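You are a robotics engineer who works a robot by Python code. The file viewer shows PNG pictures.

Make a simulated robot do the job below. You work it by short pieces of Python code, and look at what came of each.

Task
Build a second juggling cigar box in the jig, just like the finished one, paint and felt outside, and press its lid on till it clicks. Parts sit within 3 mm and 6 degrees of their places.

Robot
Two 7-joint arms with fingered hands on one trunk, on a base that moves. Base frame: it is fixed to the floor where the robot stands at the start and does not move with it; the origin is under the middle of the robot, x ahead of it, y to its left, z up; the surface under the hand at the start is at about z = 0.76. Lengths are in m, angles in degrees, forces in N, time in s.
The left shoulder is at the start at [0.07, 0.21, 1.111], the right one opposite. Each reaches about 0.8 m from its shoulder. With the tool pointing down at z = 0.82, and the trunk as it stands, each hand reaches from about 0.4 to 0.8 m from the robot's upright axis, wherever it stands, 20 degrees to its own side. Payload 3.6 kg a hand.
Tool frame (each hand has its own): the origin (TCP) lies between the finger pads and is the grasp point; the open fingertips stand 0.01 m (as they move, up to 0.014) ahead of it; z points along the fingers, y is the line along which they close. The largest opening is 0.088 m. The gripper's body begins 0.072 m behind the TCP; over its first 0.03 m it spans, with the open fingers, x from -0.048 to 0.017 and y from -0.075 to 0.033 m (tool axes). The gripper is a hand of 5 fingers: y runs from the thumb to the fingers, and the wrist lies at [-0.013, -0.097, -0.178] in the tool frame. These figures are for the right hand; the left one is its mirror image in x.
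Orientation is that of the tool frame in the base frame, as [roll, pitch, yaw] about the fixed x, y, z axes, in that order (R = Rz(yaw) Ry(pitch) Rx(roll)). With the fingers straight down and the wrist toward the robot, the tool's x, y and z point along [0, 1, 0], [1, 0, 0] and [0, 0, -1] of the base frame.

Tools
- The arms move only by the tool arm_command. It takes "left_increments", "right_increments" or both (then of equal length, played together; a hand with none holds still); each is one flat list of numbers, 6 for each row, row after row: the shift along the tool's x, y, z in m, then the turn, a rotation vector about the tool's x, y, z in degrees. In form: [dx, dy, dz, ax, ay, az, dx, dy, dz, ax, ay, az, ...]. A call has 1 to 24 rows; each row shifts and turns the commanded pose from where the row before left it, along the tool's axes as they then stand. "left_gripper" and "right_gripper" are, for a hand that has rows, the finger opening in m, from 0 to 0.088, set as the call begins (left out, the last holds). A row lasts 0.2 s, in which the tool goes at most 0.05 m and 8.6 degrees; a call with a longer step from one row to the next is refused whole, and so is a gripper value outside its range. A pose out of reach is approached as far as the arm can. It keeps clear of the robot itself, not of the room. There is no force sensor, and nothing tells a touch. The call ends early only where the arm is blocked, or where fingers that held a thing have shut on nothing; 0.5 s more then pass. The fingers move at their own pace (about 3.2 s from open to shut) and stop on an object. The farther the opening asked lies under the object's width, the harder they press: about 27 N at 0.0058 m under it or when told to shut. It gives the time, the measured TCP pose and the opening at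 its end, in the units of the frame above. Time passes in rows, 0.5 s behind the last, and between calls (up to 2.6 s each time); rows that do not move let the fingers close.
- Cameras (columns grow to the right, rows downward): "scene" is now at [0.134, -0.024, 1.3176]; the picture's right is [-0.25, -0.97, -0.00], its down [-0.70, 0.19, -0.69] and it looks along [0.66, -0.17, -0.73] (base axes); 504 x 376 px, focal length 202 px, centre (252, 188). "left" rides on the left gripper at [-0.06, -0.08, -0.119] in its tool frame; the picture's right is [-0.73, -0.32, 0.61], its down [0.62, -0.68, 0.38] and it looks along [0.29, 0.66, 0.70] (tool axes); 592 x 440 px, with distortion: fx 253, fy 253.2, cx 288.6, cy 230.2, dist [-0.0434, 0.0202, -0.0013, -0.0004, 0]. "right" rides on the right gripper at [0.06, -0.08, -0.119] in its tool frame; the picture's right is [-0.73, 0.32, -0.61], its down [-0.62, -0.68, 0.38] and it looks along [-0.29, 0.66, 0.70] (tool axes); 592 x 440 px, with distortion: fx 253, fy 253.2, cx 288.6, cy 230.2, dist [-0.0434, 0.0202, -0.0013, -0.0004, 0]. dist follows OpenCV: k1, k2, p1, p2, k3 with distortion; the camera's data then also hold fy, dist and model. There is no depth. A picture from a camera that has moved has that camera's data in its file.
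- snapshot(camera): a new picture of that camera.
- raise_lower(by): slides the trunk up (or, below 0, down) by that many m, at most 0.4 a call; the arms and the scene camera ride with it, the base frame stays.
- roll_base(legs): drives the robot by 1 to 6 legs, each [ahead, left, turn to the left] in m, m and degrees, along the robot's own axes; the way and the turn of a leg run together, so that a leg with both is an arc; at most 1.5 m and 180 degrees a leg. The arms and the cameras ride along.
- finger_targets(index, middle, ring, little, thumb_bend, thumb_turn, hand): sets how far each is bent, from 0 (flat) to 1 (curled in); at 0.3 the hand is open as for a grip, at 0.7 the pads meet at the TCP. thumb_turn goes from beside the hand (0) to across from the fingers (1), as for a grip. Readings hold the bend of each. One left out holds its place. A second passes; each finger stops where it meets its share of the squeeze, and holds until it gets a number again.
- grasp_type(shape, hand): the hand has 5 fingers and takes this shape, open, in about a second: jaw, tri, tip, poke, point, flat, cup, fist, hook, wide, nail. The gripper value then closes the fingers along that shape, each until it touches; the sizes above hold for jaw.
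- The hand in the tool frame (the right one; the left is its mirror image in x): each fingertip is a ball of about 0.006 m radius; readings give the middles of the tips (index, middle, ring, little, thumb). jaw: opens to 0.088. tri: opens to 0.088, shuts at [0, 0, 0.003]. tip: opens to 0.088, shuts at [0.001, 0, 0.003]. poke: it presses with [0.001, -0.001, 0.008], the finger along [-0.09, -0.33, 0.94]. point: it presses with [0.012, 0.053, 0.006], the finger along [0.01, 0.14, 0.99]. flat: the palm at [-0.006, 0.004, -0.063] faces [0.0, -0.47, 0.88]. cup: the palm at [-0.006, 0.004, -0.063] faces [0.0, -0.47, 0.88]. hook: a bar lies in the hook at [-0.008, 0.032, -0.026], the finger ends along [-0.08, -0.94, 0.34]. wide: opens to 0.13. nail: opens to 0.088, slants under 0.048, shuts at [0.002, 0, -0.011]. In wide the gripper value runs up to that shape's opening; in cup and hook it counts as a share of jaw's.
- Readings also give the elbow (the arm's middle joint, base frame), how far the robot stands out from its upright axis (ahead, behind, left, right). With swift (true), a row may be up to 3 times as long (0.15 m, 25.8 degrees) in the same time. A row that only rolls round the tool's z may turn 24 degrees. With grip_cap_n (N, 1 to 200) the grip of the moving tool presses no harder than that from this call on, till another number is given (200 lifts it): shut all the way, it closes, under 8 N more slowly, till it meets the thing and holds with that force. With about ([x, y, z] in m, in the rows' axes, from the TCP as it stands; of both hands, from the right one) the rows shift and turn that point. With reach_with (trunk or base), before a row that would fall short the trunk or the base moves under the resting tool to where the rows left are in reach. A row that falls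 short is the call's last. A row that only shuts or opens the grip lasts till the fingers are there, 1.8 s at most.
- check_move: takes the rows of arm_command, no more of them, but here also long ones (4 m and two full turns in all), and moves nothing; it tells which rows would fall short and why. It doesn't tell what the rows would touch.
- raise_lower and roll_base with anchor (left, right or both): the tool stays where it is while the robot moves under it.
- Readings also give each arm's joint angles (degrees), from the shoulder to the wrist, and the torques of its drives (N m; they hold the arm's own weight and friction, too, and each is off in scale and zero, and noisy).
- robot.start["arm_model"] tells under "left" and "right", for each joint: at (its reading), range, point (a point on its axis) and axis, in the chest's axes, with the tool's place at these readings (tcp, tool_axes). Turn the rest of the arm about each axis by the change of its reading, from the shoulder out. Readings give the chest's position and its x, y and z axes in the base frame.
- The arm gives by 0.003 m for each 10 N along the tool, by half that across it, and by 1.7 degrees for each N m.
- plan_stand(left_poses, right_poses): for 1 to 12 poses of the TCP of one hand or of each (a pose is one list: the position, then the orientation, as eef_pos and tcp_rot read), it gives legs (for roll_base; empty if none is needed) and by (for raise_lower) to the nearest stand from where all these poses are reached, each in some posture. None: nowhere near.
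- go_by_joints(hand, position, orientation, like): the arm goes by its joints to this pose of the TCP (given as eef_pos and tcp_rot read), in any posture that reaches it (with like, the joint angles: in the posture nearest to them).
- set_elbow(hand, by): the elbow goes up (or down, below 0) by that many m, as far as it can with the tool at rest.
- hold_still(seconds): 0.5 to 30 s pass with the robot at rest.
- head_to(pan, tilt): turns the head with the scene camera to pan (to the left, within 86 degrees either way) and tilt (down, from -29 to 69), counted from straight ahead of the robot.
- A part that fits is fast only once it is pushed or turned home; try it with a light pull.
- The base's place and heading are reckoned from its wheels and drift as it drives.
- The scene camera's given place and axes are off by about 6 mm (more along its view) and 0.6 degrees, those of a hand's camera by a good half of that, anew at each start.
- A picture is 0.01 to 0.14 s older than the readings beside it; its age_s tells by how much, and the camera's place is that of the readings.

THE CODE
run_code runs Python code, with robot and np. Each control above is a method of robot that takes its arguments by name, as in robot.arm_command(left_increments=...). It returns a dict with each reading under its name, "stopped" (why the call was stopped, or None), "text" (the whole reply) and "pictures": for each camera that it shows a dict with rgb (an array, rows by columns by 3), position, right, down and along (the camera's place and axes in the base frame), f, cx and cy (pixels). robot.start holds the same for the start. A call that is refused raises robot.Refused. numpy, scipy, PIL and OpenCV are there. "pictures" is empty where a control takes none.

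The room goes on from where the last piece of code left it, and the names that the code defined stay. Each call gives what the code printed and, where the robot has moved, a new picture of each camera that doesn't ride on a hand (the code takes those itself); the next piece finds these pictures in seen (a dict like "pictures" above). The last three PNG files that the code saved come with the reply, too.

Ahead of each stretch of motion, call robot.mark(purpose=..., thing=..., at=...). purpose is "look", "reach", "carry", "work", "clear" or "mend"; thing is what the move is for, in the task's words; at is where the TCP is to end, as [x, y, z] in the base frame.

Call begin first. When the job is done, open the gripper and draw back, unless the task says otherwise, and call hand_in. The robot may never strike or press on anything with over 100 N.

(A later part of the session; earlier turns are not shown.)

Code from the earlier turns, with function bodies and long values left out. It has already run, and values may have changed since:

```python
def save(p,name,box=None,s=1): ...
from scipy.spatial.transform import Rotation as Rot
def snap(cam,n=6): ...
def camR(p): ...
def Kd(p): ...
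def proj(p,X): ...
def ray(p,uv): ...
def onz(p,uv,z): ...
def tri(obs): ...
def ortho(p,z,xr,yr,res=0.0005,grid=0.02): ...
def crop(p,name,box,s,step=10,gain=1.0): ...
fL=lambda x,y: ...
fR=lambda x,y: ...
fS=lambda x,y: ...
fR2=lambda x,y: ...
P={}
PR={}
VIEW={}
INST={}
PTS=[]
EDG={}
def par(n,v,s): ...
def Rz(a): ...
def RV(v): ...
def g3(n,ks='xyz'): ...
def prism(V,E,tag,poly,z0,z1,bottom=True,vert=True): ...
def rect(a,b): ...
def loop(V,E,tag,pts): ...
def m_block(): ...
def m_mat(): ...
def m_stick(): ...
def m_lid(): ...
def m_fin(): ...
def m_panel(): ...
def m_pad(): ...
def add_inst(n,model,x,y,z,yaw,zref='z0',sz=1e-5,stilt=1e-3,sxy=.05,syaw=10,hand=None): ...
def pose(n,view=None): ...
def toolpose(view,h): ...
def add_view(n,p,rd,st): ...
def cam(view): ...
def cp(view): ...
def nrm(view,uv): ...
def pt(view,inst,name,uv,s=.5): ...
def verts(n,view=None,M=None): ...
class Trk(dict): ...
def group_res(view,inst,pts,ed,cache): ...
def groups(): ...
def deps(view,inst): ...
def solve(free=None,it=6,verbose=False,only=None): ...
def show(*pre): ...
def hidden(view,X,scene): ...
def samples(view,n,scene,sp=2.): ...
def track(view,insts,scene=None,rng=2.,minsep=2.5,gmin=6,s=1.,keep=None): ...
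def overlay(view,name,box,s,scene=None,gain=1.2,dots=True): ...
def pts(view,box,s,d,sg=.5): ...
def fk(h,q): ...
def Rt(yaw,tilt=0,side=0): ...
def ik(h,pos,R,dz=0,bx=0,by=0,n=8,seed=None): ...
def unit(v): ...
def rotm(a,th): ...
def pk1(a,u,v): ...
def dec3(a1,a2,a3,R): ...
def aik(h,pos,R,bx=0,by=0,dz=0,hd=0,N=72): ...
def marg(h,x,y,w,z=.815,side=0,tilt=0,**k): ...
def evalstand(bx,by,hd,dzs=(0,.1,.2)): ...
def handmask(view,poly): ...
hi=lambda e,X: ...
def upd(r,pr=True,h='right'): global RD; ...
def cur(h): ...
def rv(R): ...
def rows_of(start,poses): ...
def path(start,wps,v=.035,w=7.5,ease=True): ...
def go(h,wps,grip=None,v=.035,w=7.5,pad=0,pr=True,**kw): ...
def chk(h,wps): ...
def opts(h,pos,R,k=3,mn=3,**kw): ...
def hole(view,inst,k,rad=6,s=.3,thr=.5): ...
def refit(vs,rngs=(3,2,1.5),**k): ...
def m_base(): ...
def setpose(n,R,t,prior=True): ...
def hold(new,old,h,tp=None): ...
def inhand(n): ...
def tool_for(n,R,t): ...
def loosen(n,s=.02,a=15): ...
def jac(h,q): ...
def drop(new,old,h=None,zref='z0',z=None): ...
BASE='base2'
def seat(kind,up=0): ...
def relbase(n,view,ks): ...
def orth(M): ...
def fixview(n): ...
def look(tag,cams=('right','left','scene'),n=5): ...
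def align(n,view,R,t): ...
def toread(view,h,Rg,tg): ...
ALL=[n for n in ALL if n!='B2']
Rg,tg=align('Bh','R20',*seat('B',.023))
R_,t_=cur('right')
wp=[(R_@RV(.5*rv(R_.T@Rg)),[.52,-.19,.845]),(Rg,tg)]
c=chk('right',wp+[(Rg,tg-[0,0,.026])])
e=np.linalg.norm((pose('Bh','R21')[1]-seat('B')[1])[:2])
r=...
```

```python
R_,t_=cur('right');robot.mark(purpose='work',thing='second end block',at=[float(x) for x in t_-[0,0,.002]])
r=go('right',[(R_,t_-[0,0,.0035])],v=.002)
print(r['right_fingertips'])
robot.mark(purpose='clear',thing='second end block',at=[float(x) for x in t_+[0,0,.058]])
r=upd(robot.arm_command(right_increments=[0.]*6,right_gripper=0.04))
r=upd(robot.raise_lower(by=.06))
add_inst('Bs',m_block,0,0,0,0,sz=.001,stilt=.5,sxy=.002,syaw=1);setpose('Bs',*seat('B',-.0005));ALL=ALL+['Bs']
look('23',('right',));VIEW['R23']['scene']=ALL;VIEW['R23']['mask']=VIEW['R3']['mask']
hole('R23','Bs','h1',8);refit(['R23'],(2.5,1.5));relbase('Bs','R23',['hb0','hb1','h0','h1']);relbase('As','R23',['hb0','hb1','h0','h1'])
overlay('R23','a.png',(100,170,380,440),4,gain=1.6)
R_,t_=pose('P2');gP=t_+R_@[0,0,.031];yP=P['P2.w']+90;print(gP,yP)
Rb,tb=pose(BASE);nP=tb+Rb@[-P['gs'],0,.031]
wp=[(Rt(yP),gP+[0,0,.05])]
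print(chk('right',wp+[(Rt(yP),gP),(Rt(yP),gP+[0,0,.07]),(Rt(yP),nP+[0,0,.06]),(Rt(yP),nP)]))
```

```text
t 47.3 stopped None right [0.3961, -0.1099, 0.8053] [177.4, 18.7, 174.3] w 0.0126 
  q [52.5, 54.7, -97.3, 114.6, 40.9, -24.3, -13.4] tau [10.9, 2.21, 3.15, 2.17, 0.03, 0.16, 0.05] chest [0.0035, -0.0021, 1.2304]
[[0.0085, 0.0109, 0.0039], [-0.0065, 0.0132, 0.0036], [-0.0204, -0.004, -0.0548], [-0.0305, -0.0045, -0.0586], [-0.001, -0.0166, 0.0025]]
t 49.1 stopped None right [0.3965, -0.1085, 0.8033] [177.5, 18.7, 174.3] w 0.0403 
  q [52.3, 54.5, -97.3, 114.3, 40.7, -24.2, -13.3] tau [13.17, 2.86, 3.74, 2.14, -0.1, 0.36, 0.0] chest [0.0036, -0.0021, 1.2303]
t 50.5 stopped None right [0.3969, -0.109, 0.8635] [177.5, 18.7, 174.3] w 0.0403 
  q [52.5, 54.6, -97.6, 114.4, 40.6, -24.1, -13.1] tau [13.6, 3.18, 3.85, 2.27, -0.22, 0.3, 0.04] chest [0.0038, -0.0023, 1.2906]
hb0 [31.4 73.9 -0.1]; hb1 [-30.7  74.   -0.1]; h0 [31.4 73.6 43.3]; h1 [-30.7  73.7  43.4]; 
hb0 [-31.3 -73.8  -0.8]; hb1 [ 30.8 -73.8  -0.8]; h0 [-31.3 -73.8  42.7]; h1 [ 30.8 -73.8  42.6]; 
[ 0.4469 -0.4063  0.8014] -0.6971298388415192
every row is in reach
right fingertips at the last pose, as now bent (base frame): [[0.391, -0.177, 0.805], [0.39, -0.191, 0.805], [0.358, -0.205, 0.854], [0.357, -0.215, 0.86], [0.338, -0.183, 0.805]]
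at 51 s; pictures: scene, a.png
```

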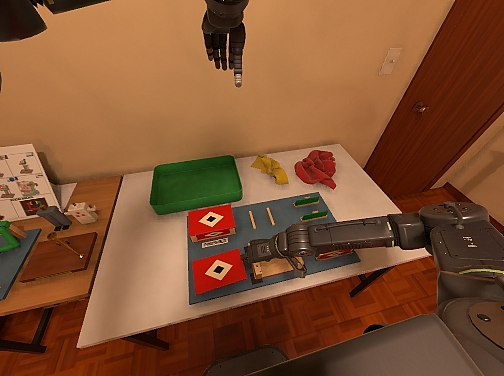

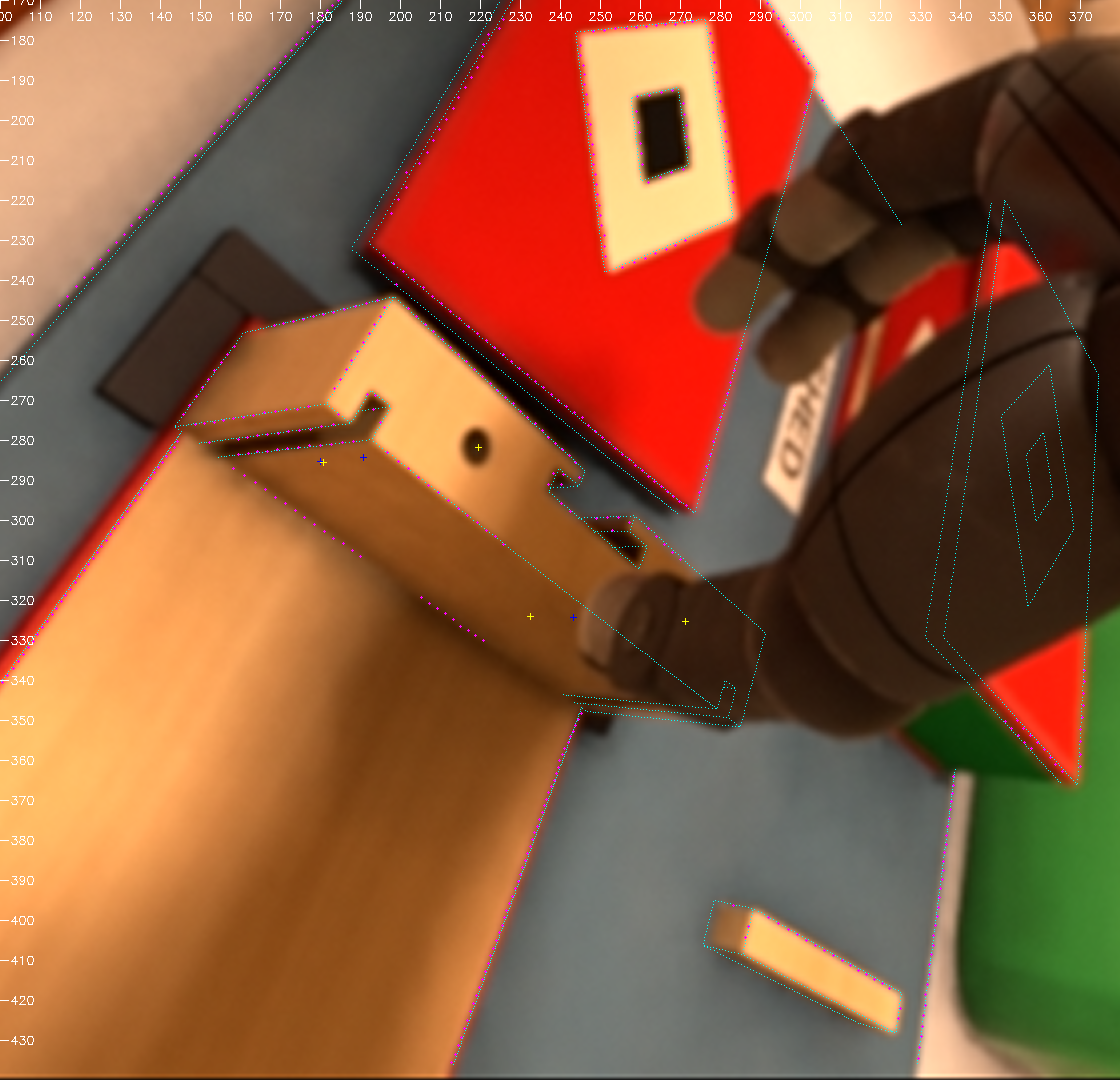

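```python
robot.mark(purpose='reach',thing='side panel',at=[float(x) for x in gP])
r=go('right',[(Rt(yP),gP+[0,0,.06])],grip=.03,v=.035,w=8)
look('24',('right','scene'));VIEW['R24']['scene']=VIEW['S24']['scene']=ALL;VIEW['R24']['mask']=VIEW['R3']['mask']
overlay('R24','a.png',(0,0,592,440),2,gain=1.4);crop(VIEW['R24'],'b.png',(120,210,320,400),6,gain=1.6);
```

```text
t 53.5 stopped None right [0.4473, -0.408, 0.8633] [-180.0, 0.0, 88.8] w 0.0312 
  q [22.6, 76.5, -60.0, 101.1, 31.1, -29.1, 55.9] tau [9.19, 8.06, 4.28, 0.97, -0.42, 0.16, 0.0] chest [0.0035, -0.002, 1.2904]
at 54 s; pictures: scene, a.png, b.png
```

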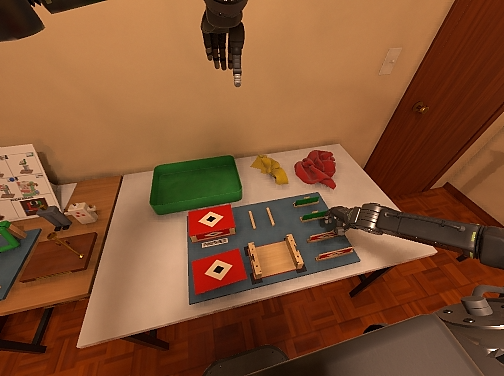

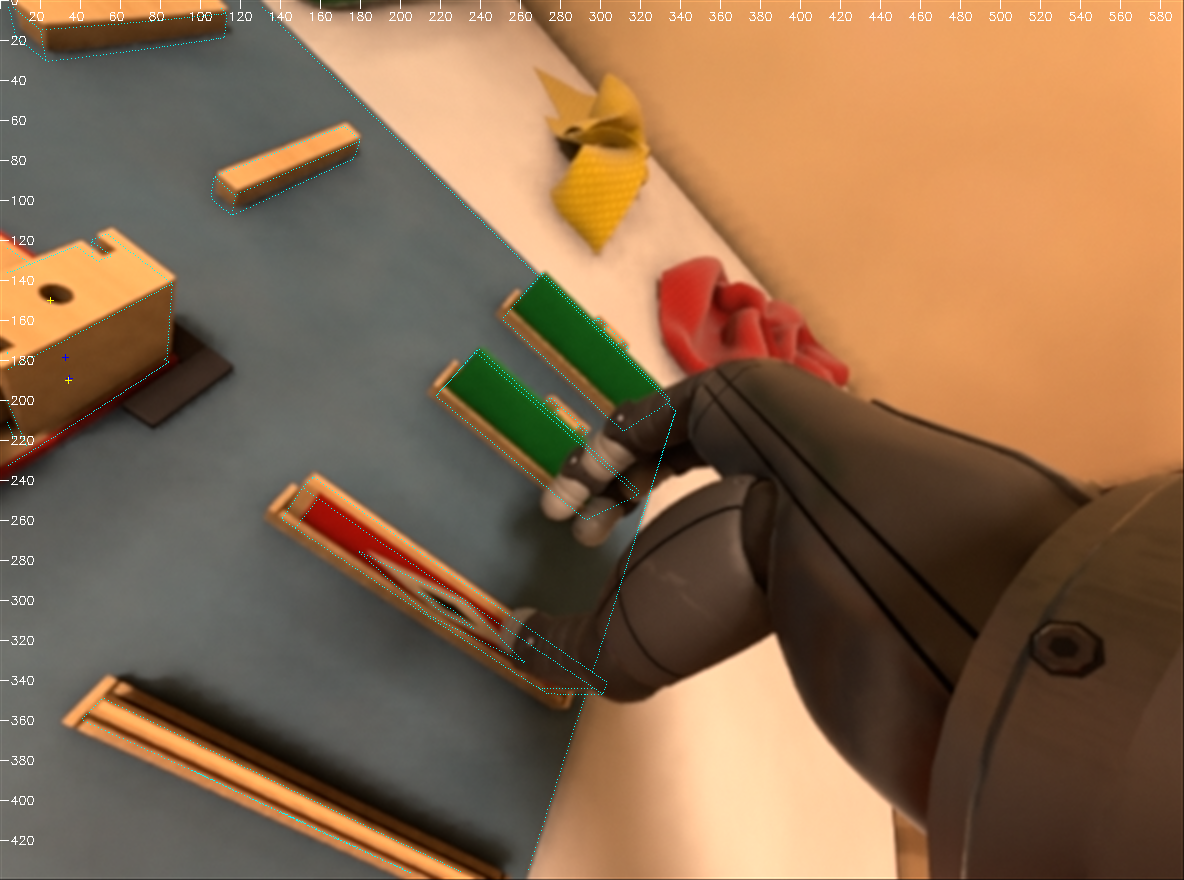

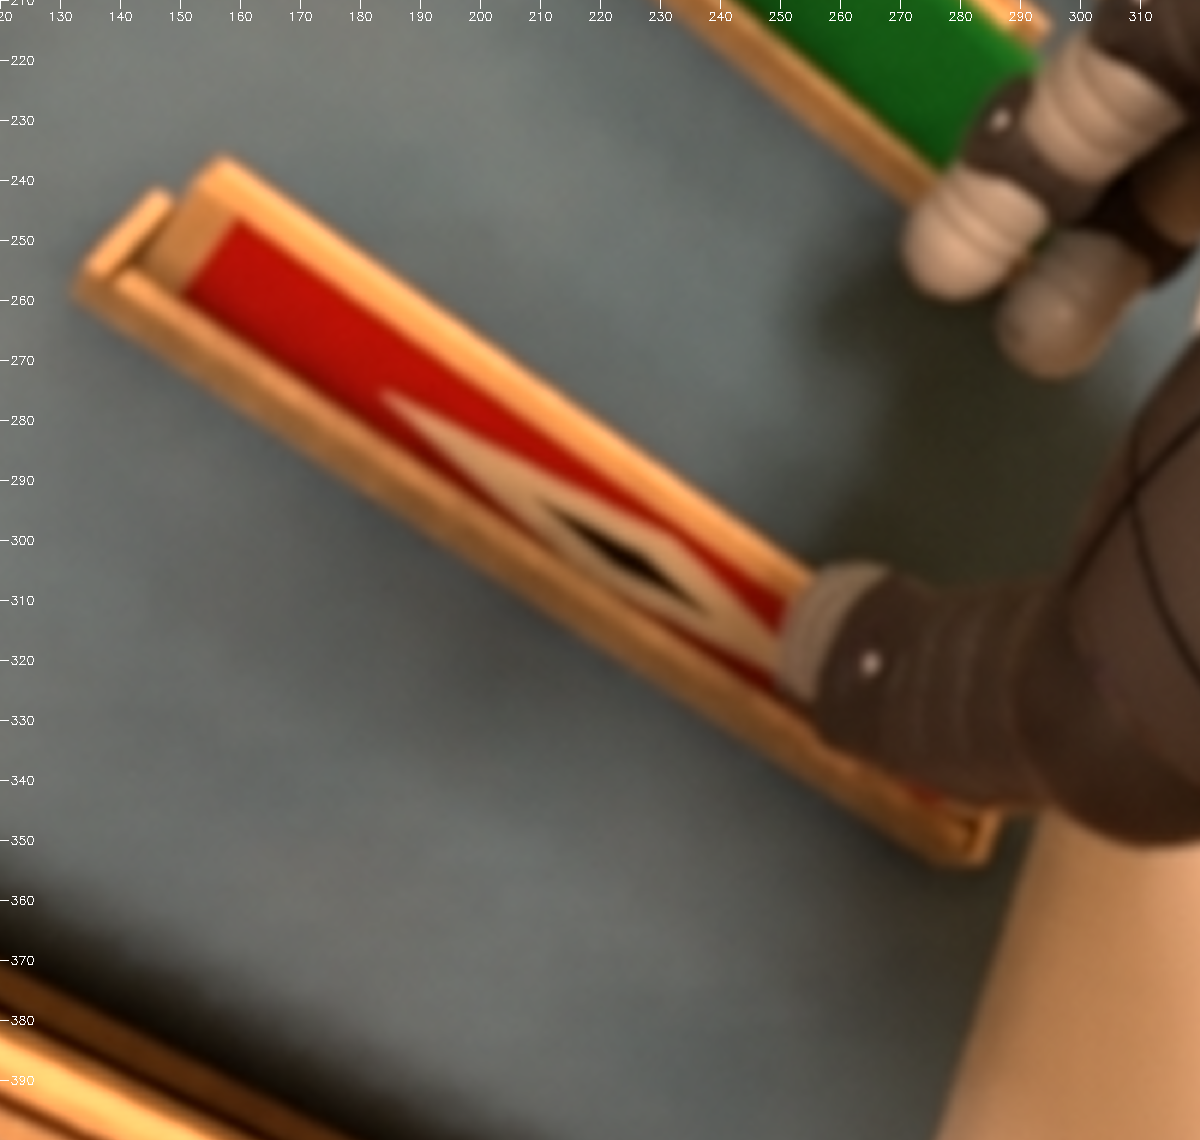

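```python
par('pT',.0035,.001);par('pc',.003,.001);par('pw',.0018,.001);par('pH',.043,.0005);par('E1',.036,.005);par('E2',.014,.003);par('e1',.014,.003);par('e2',.0055,.002)
def m_panel():
    a,b,H,c,w=P['pL']/2,P['pT']/2,P['pH'],P['pc'],P['pw']/2;V={};E=[]
    loop(V,E,'t',[(x,y,H) for x,y in rect(a,w)]);loop(V,E,'b',[(x,y,0) for x,y in rect(a,w)])
    prism(V,E,'m',rect(a,b),c,H-c)
    y=-b-.0001
    for tg,u,v in(('D',P['E1'],P['E2']),('d',P['e1'],P['e2'])): loop(V,E,tg,[(-u,y,H/2),(0,y,H/2-v),(u,y,H/2),(0,y,H/2+v)])
    r=P['rL']/2
    for s,tg in((-1,'r0'),(1,'r1')): V[tg+'t']=(s*r,y,H-c);V[tg+'b']=(s*r,y,c);E.append((tg+'t',tg+'b'))
    return V,E,[(-a,a,-b,b,c,H-c),(-a,a,-w,w,0,H),(-a,a,-(w+b)/2,(w+b)/2,c/2,H-c/2)]
for n in('P1','P2'):INST[n]['model']=m_panel
for k in list(EDG):
    if k[1] in('P1','P2'):del EDG[k]
PTS[:]=[q for q in PTS if q[1] not in('P1','P2')]+[q[:4]+(1.5,) for q in PTS if q[1] in('P1','P2')]
HM_30=[(592,230),(540,236),(440,195),(380,174),(340,180),(300,200),(266,245),(290,276),(296,303),(252,300),(244,322),(270,346),(320,356),(360,345),(388,322),(455,420),(460,440),(592,440)]
handmask('R24',HM_30)
pts('R24',(120,210),6,{'P2':dict(r0t=(238,219),D0=(378,390),d0=(537,499),d2=(712,617))},.7)
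hole('R24','As','h1',12)
for n in('P1','P2'):PR[n+'.z']=(0,.0003);PR[n+'.b']=(0,.1);PR[n+'.a']=(0,4)
solve(it=3);refit(['R24','R0','R1','R5','R8'],(2,1.5));show('','P1','P2','sr24','right','As','F1','F2')
overlay('R24','a.png',(120,210,320,400),6,gain=1.6);overlay('R24','b.png',(20,320,180,440),7,gain=1.4);overlay('R24','c.png',(0,0,200,250),4,gain=1.4);
```

```text
z0=770.14(0.57) kL=115.27(0.13) kW=20.20(0.04) kH=43.47(0.09) nw=15.87(0.09) tw=27.68(0.16) lt=3.19(0.09) td=7.89(0.05) gs=50.63(0.08) gw=4.27(0.10) gd=5.93(0.09) hs=31.04(0.06) hy=-0.03(0.05) bW=111.69(0.10) bL=171.83(0.16) bT=5.00(2.00) py=73.81(0.14) ph=13.11(0.29) mW=349.54(0.28) mL=618.85(0.53) sL=89.99(0.29) sW=10.32(0.07) sH=12.68(0.09) lW=115.09(0.14) lL=174.48(0.24) lT=5.64(0.05) D1=38.24(0.15) D2=50.38(0.21) d1=14.01(0.38) d2=18.71(0.51) pL=138.54(0.79) pT=4.11(0.50) pH=43.16(0.44) E1=38.44(0.56) E2=15.22(0.77) e1=14.27(0.40) e2=4.28(1.03) rL=126.29(0.62) fL=107.33(0.41) fT=2.77(0.04) fH=42.75(0.75) fn=12.15(0.55) ft=25.56(0.54) fl=5.27(0.18) fd=7.35(0.18) fh=43.31(0.78) px=31.21(0.09) pc=3.53(0.43) pw=2.13(0.19)
P1 x=371.37(1.43) y=-404.80(0.47) z=0.00(0.30) w=-91.06(0.30) a=-1.01(2.07) b=-0.00(0.10)
P2 x=447.11(0.64) y=-406.18(0.34) z=0.09(0.29) w=-91.05(0.17) a=0.22(0.84) b=0.01(0.10)
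sr24 x=-0.77(0.22) y=-0.15(0.22) z=-1.08(0.19) a=-0.06(0.05) b=0.04(0.05) c=0.07(0.04)
right x=1.17(0.38) y=-2.30(0.23) z=3.95(0.42) a=-0.12(0.04) b=0.17(0.03) c=-0.30(0.04)
As x=414.67(0.20) y=-258.69(0.24) z=6.53(0.19) w=-1.10(0.12) a=0.01(0.20) b=-0.00(0.12)
F1 x=543.78(0.39) y=-406.98(0.34) z=0.29(0.73) w=-90.83(0.16) a=-0.23(0.40) b=0.25(0.35)
F2 x=623.80(0.51) y=-408.97(0.34) z=-0.04(0.73) w=-91.95(0.44) a=-0.15(0.46) b=-0.32(0.32)
at 54 s; pictures: a.png, b.png, c.png
```

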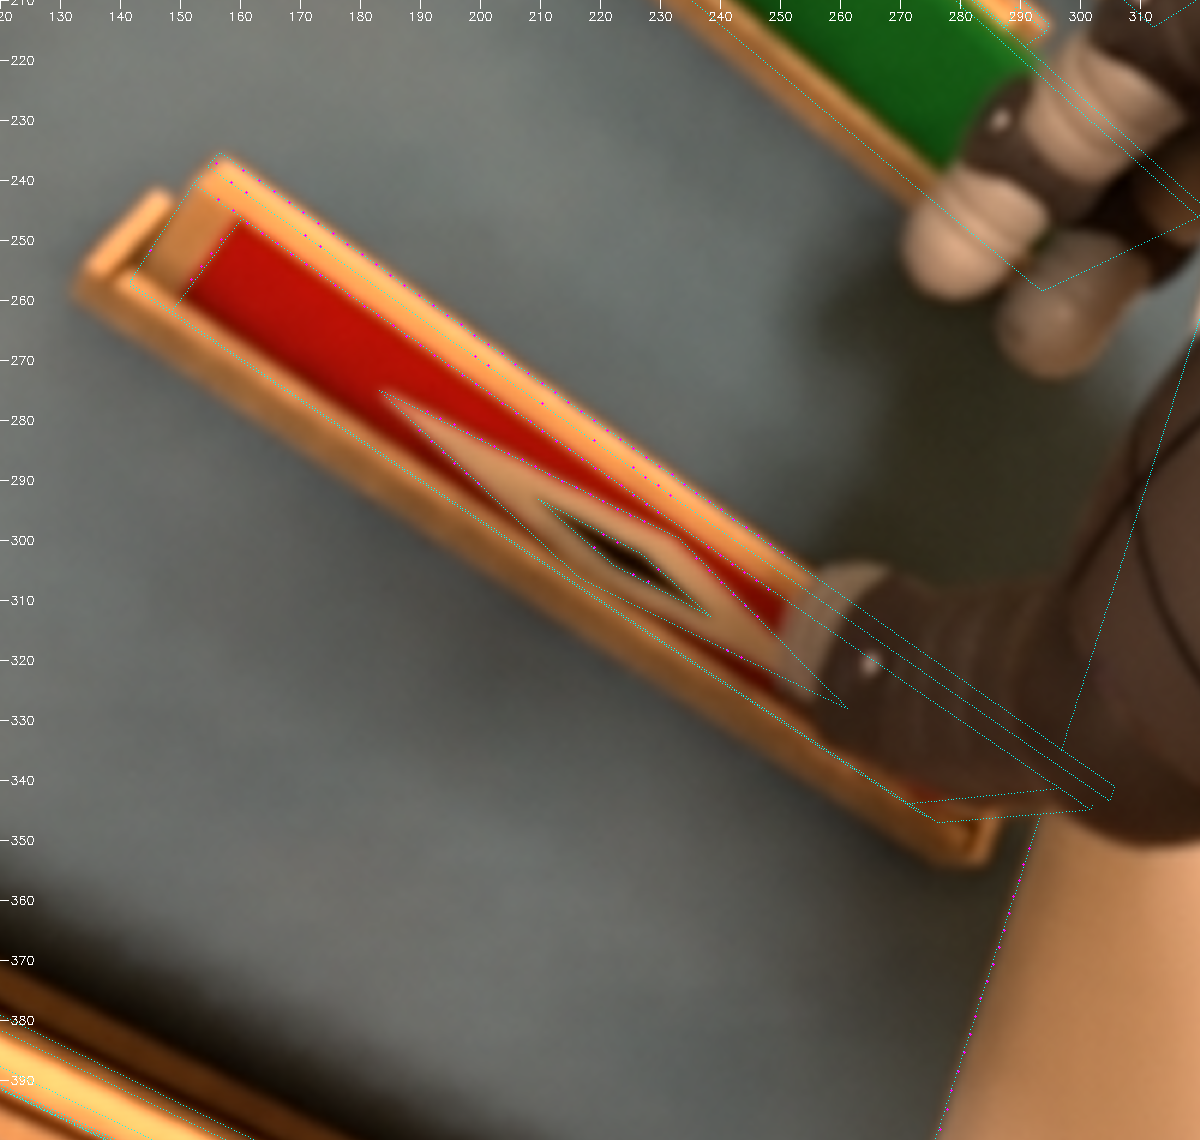

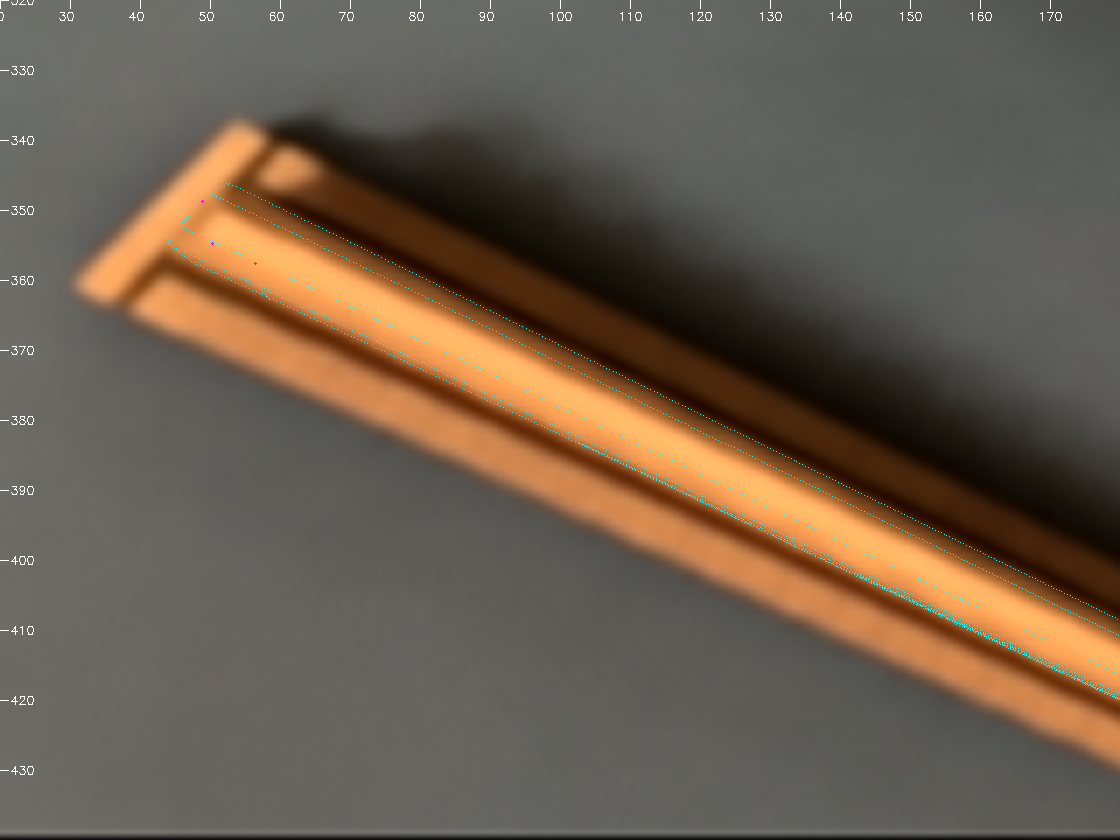

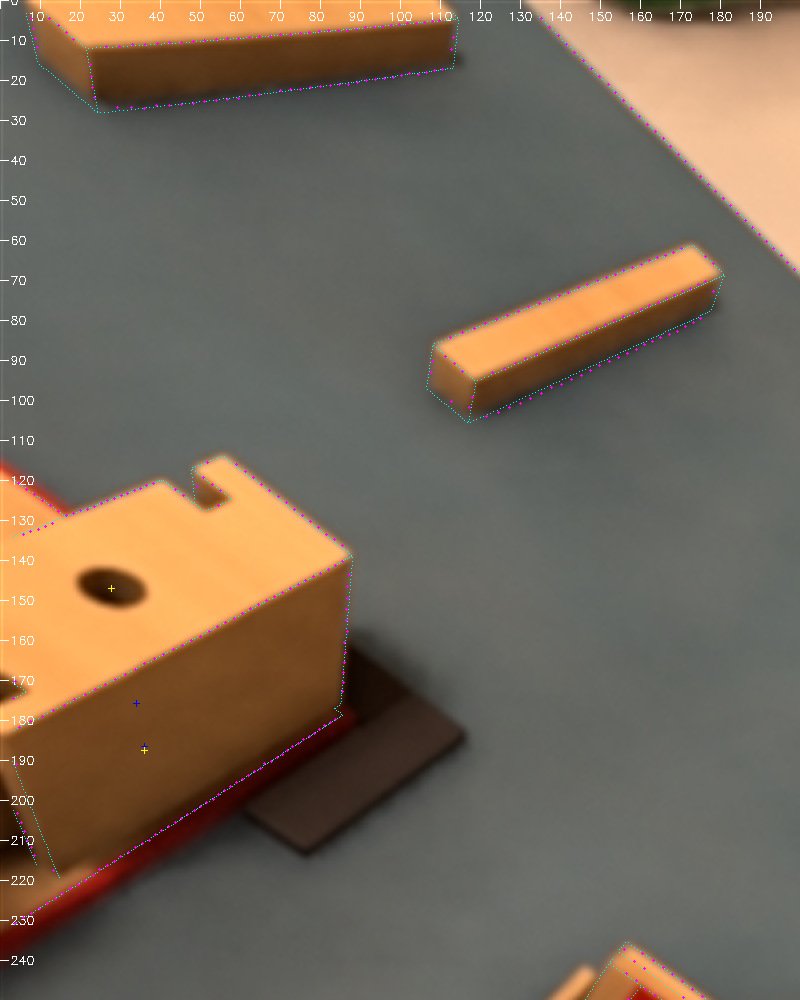

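```python
R_,t_=pose('P2');gP=t_+R_@[0,.0012,.031];yP=P['P2.w']+90
r=go('right',[toread('R24','right',Rt(yP),gP+[0,0,.03]),toread('R24','right',Rt(yP),gP)],v=.018)
look('25',('right',));VIEW['R25']['scene']=ALL;handmask('R25',HM_30);refit(['R25'],(2.5,1.5))
R_,t_=pose('P2');Rr,tr=toolpose('R25','right');d=R_.T@(tr-t_);print(d);show('P2','')
overlay('R25','a.png',(130,170,380,400),4.5,gain=1.6)
```

```text
t 55.1 stopped None right [0.4486, -0.4051, 0.8004] [-180.0, 0.0, 88.8] w 0.0312 
  q [21.3, 67.9, -62.8, 90.0, 23.6, -24.1, 59.0] tau [10.41, 7.86, 4.01, 0.9, -0.4, 0.13, 0.0] chest [0.0036, -0.002, 1.2903]
[-0.0005  0.0006  0.0297]
P2 x=447.47(0.35) y=-406.18(0.32) z=0.15(0.28) w=-91.02(0.14) a=0.50(0.51) b=0.01(0.10)
 z0=770.21(0.57) kL=115.27(0.13) kW=20.18(0.04) kH=43.49(0.09) nw=15.87(0.09) tw=27.68(0.16) lt=3.19(0.09) td=7.88(0.05) gs=50.63(0.08) gw=4.27(0.09) gd=5.93(0.09) hs=31.04(0.06) hy=-0.02(0.05) bW=111.68(0.10) bL=171.79(0.15) bT=5.00(2.00) py=73.79(0.14) ph=13.11(0.29) mW=349.55(0.28) mL=618.85(0.53) sL=89.97(0.28) sW=10.29(0.07) sH=12.74(0.09) lW=115.08(0.14) lL=174.45(0.24) lT=5.64(0.05) D1=38.24(0.15) D2=50.38(0.21) d1=14.01(0.38) d2=18.69(0.51) pL=138.46(0.61) pT=4.40(0.18) pH=43.29(0.40) E1=38.61(0.52) E2=14.72(0.39) e1=14.26(0.39) e2=4.39(0.43) rL=126.59(0.56) fL=107.37(0.40) fT=2.77(0.04) fH=42.77(0.75) fn=12.07(0.53) ft=25.63(0.53) fl=5.26(0.17) fd=7.33(0.17) fh=43.36(0.76) px=31.20(0.09) pc=3.39(0.18) pw=1.77(0.04)
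at 55 s; pictures: scene, a.png
```

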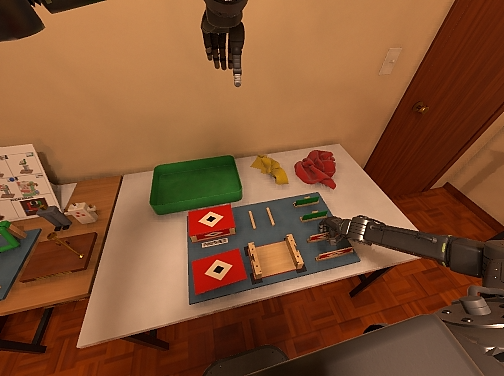

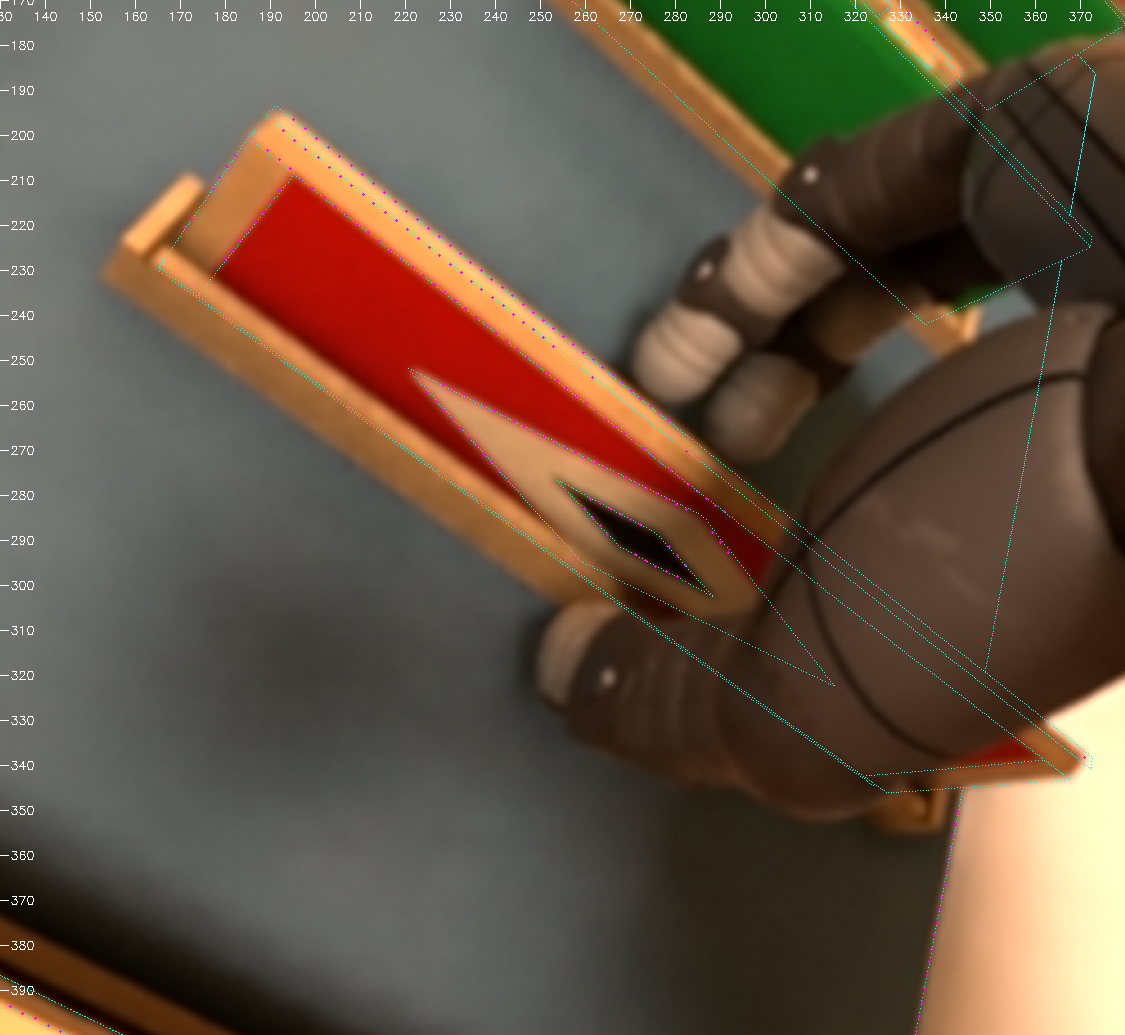

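```python
par('pe',.001,.0005)
def m_panel():
    a,b,H,c,w,e=P['pL']/2,P['pT']/2,P['pH'],P['pc'],P['pw']/2,P['pe'];V={};E=[]
    loop(V,E,'t',[(x,y,H) for x,y in rect(a-e,w)]);loop(V,E,'b',[(x,y,0) for x,y in rect(a-e,w)])
    prism(V,E,'m',rect(a,b),c,H-c)
    y=-b-.0001
    for tg,u,v in(('D',P['E1'],P['E2']),('d',P['e1'],P['e2'])): loop(V,E,tg,[(-u,y,H/2),(0,y,H/2-v),(u,y,H/2),(0,y,H/2+v)])
    r=P['rL']/2
    for s,tg in((-1,'r0'),(1,'r1')): V[tg+'t']=(s*r,y,H-c);V[tg+'b']=(s*r,y,c);E.append((tg+'t',tg+'b'))
    return V,E,[(-a,a,-b,b,c,H-c),(-a+e,a-e,-w,w,0,H),(-a+e,a-e,-(w+b)/2,(w+b)/2,c/2,H-c/2)]
for n in('P1','P2'):INST[n]['model']=m_panel
r=upd(robot.arm_command(right_increments=[0,.0006,0,0,0,0],right_gripper=0.0,grip_cap_n=8))
print(r['right_fingertips'],r['right_bend'])
hold('Ph','P2','right');ALL=[n for n in ALL if n!='P2']
look('26',('right',));VIEW['R26']['scene']=ALL+['Ph'];overlay('R26','a.png',(130,170,380,400),4,gain=1.6)
robot.mark(purpose='carry',thing='side panel',at=[float(x) for x in nP])
R_,t_=cur('right');r=go('right',[(R_,t_+[0,0,.03])],v=.01)
print(r['right_fingertips'],r['right_bend'])
look('27',('right',));VIEW['R27']['scene']=ALL+['Ph'];overlay('R27','b.png',(130,170,380,400),4.5,gain=1.6);
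```

```text
t 57.3 stopped None right [0.4489, -0.4052, 0.8005] [-180.0, 0.0, 88.8] w 0.0 
  q [21.3, 67.8, -62.7, 90.0, 23.5, -24.2, 59.0] tau [10.13, 8.12, 3.83, 1.1, -0.23, 0.16, 0.01] chest [0.0036, -0.002, 1.2903]
[[0.0074, 0.0044, 0.0028], [-0.0058, 0.0052, 0.0035], [-0.0206, -0.0059, -0.0499], [-0.0297, -0.0076, -0.0561], [0.0003, -0.0068, 0.0017]] [0.7, 0.7, 0.98, 0.99, 0.69, 1.0]
t 58.8 stopped None right [0.4461, -0.4032, 0.8306] [-180.0, 0.0, 88.8] w 0.0006 
  q [22.1, 72.1, -62.1, 96.4, 25.8, -27.2, 59.0] tau [10.67, 8.66, 3.86, 0.95, -0.22, 0.24, -0.02] chest [0.0035, -0.002, 1.2903]
[[0.0072, 0.005, 0.0031], [-0.007, 0.004, 0.0033], [-0.0216, -0.0048, -0.0536], [-0.0306, -0.005, -0.058], [0.0001, -0.0082, 0.0021]] [0.7, 0.71, 1.0, 1.0, 0.69, 1.0]
at 59 s; pictures: scene, a.png, b.png
```

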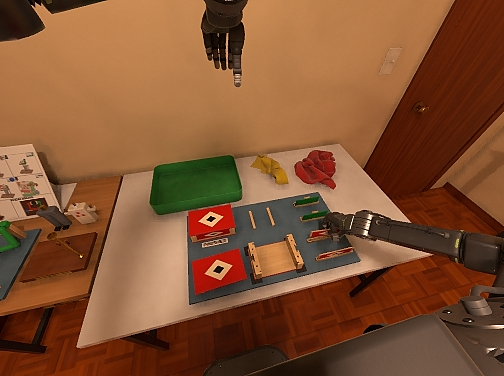

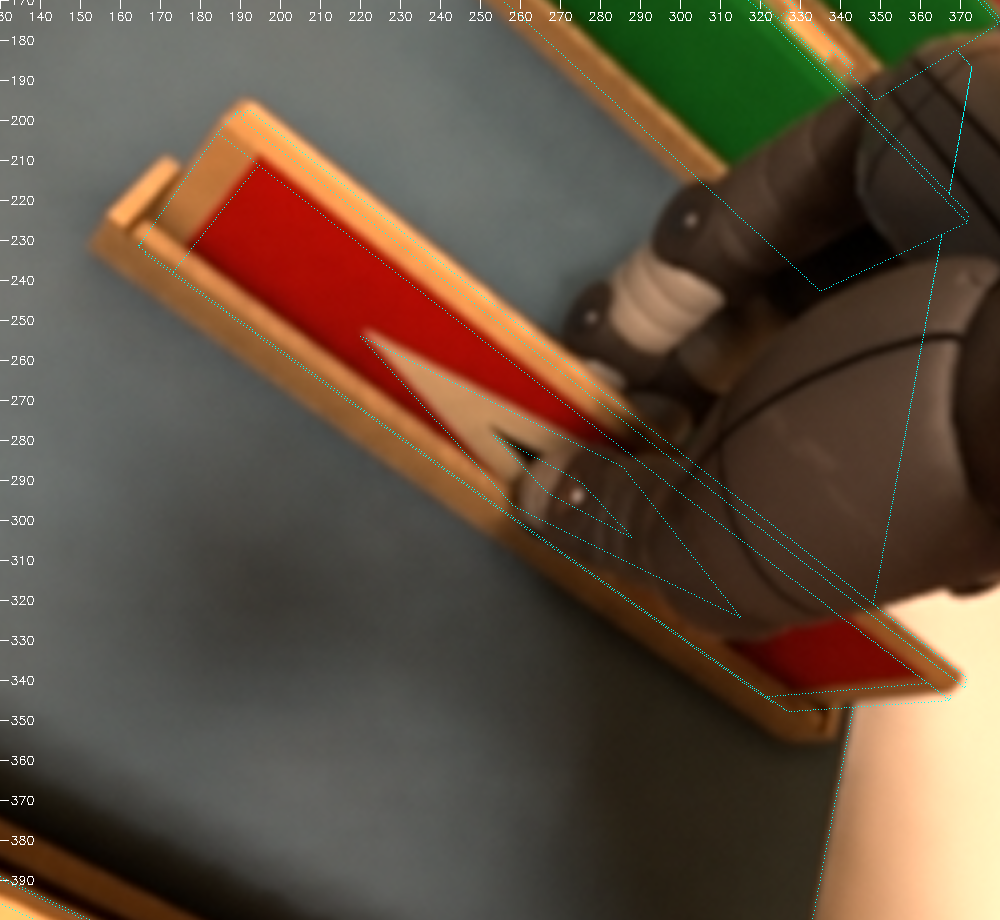

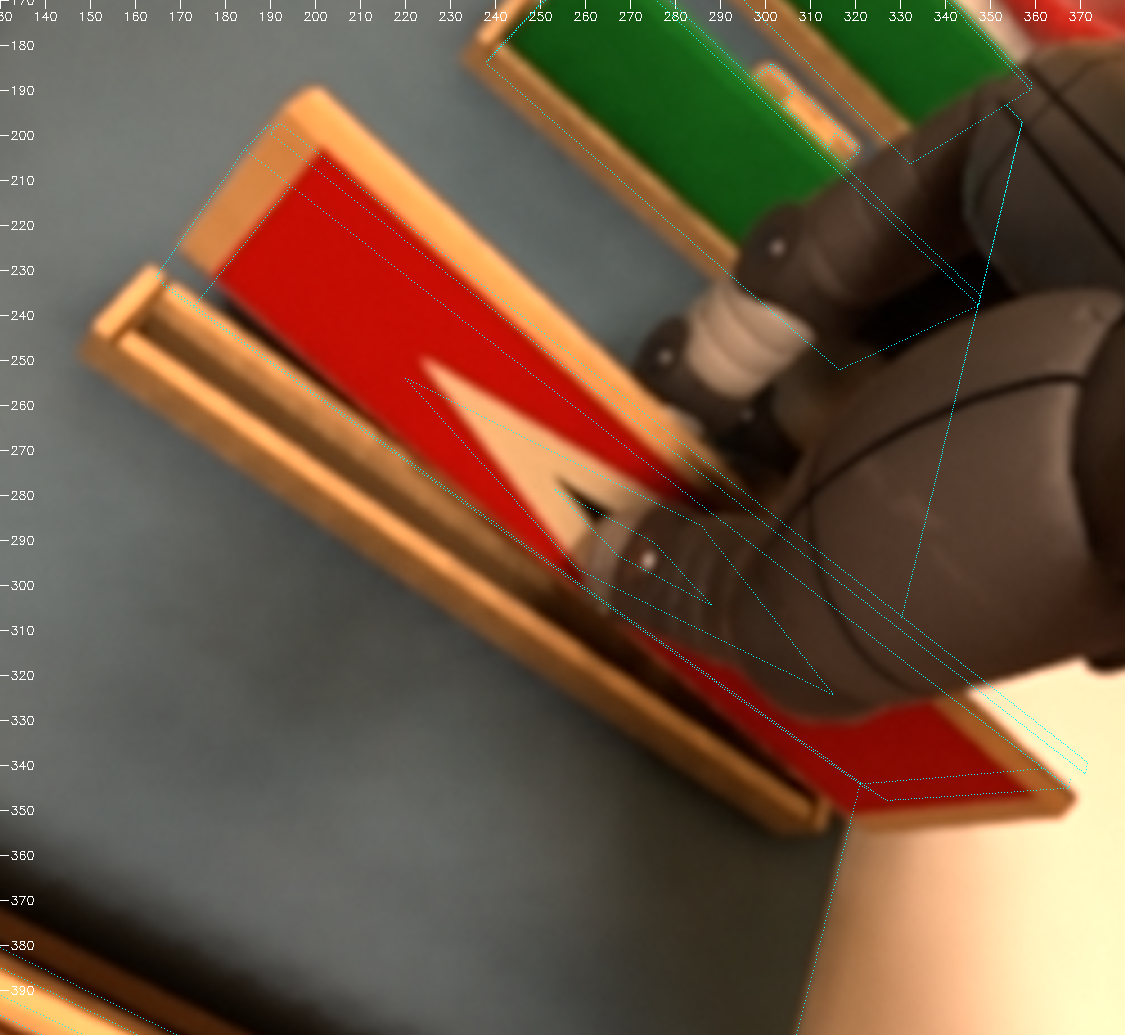

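```python
HM_0=[(592,230),(540,236),(440,195),(380,174),(340,180),(294,212),(266,250),(280,272),(268,278),(253,292),(258,308),(288,324),(310,335),(345,328),(388,322),(455,420),(460,440),(592,440)]
handmask('R27',HM_0)
pts('R27',(130,170),4.5,{'Ph':dict(r0t=(322,147),r0b=(212,277),D0=(419,354),r1b=(852,815),r1t=(1035,797))},.8)
loosen('Ph');solve(it=4,free=lambda n:n.startswith('Ph.'));refit(['R27','R25'],(2,1.5));show('Ph','')
def groove(side,up=0):
    Ra,ta=pose('As');Rb_,tb_=pose('Bs');y=P['kW']/2-P['gd'];H=P['kH']
    a=ta+Ra@[side*P['gs'],y,H];b=tb_+Rb_@[-side*P['gs'],y,H];d=(a-b)*-side
    return Rz(np.degrees(np.arctan2(d[1],d[0]))),(a+b)/2+[0,0,up-H]
print(groove(-1),groove(1))
Rg,tg=align('Ph','R27',*groove(-1,P['kH']+.012));R_,t_=cur('right')
wp=[(R_,t_+[-.003,.005,.035]),(R_@RV(.3*rv(R_.T@Rg)),[.43,-.36,.878]),(Rg,tg+[0,0,.012]),(Rg,tg)]
print(Rot.from_matrix(Rg).as_euler('xyz',degrees=True),tg)
c=chk('right',wp+[(Rg,tg-[0,0,.056])]);print(c)
overlay('R27','b.png',(130,170,380,400),4.5,gain=1.6)
if c.startswith('every'):
    r=go('right',wp,v=.028)
    print(r['right_fingertips'])
    look('28',('right','scene'));VIEW['R28']['scene']=VIEW['S28']['scene']=ALL+['Ph'];handmask('R28',HM_0)
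    overlay('R28','a.png',(110,130,400,400),4,gain=1.5)
```

```text
Ph x=446.87(0.37) y=-405.71(0.29) z=770.72(0.84) w=-95.39(0.28) a=-1.60(0.48) b=0.80(0.37)
 z0=770.18(0.57) kL=115.24(0.12) kW=20.17(0.04) kH=43.49(0.09) nw=15.88(0.09) tw=27.68(0.16) lt=3.17(0.09) td=7.88(0.05) gs=50.61(0.08) gw=4.27(0.09) gd=5.93(0.09) hs=31.03(0.06) hy=-0.02(0.05) bW=111.67(0.10) bL=171.75(0.15) bT=5.00(2.00) py=73.77(0.14) ph=13.10(0.29) mW=349.56(0.28) mL=618.84(0.52) sL=89.99(0.28) sW=10.28(0.06) sH=12.82(0.08) lW=115.08(0.14) lL=174.42(0.24) lT=5.63(0.05) D1=38.23(0.15) D2=50.37(0.21) d1=14.01(0.38) d2=18.69(0.51) pL=138.84(0.53) pT=4.32(0.04) pH=43.23(0.34) E1=38.72(0.38) E2=14.50(0.29) e1=14.27(0.39) e2=4.35(0.42) rL=126.96(0.50) fL=107.42(0.39) fT=2.77(0.04) fH=42.78(0.75) fn=11.95(0.51) ft=25.72(0.52) fl=5.27(0.16) fd=7.34(0.16) fh=43.35(0.75) px=31.20(0.09) pc=3.48(0.11) pw=1.76(0.03) pe=1.01(0.26)
(array([[-0.021 ,  0.9998,  0.    ],
       [-0.9998, -0.021 ,  0.    ],
       [ 0.    ,  0.    ,  1.    ]]), array([ 0.3658, -0.184 ,  0.777 ])) (array([[ 0.021 , -0.9998,  0.    ],
       [ 0.9998,  0.021 ,  0.    ],
       [ 0.    ,  0.    ,  1.    ]]), array([ 0.467, -0.186,  0.777]))
[178.4085   0.827   92.9691] [ 0.3672 -0.1829  0.8626]
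every row is in reach
right fingertips at the last pose, as now bent (base frame): [[0.372, -0.178, 0.803], [0.372, -0.193, 0.803], [0.362, -0.205, 0.861], [0.362, -0.215, 0.865], [0.36, -0.185, 0.804]]
t 61.5 stopped None right [0.3675, -0.1846, 0.8627] [178.2, 0.7, 93.2] w 0.0004 
  q [15.9, 56.5, -65.2, 127.2, -1.7, -66.4, 74.2] tau [7.76, 4.31, 2.92, 2.73, -0.75, 0.15, 0.0] chest [0.0035, -0.0015, 1.2906]
[[0.0072, 0.005, 0.0031], [-0.007, 0.004, 0.0033], [-0.0208, -0.0024, -0.0554], [-0.0306, -0.005, -0.058], [0.0001, -0.0082, 0.0021]]
at 62 s; pictures: scene, b.png, a.png
```

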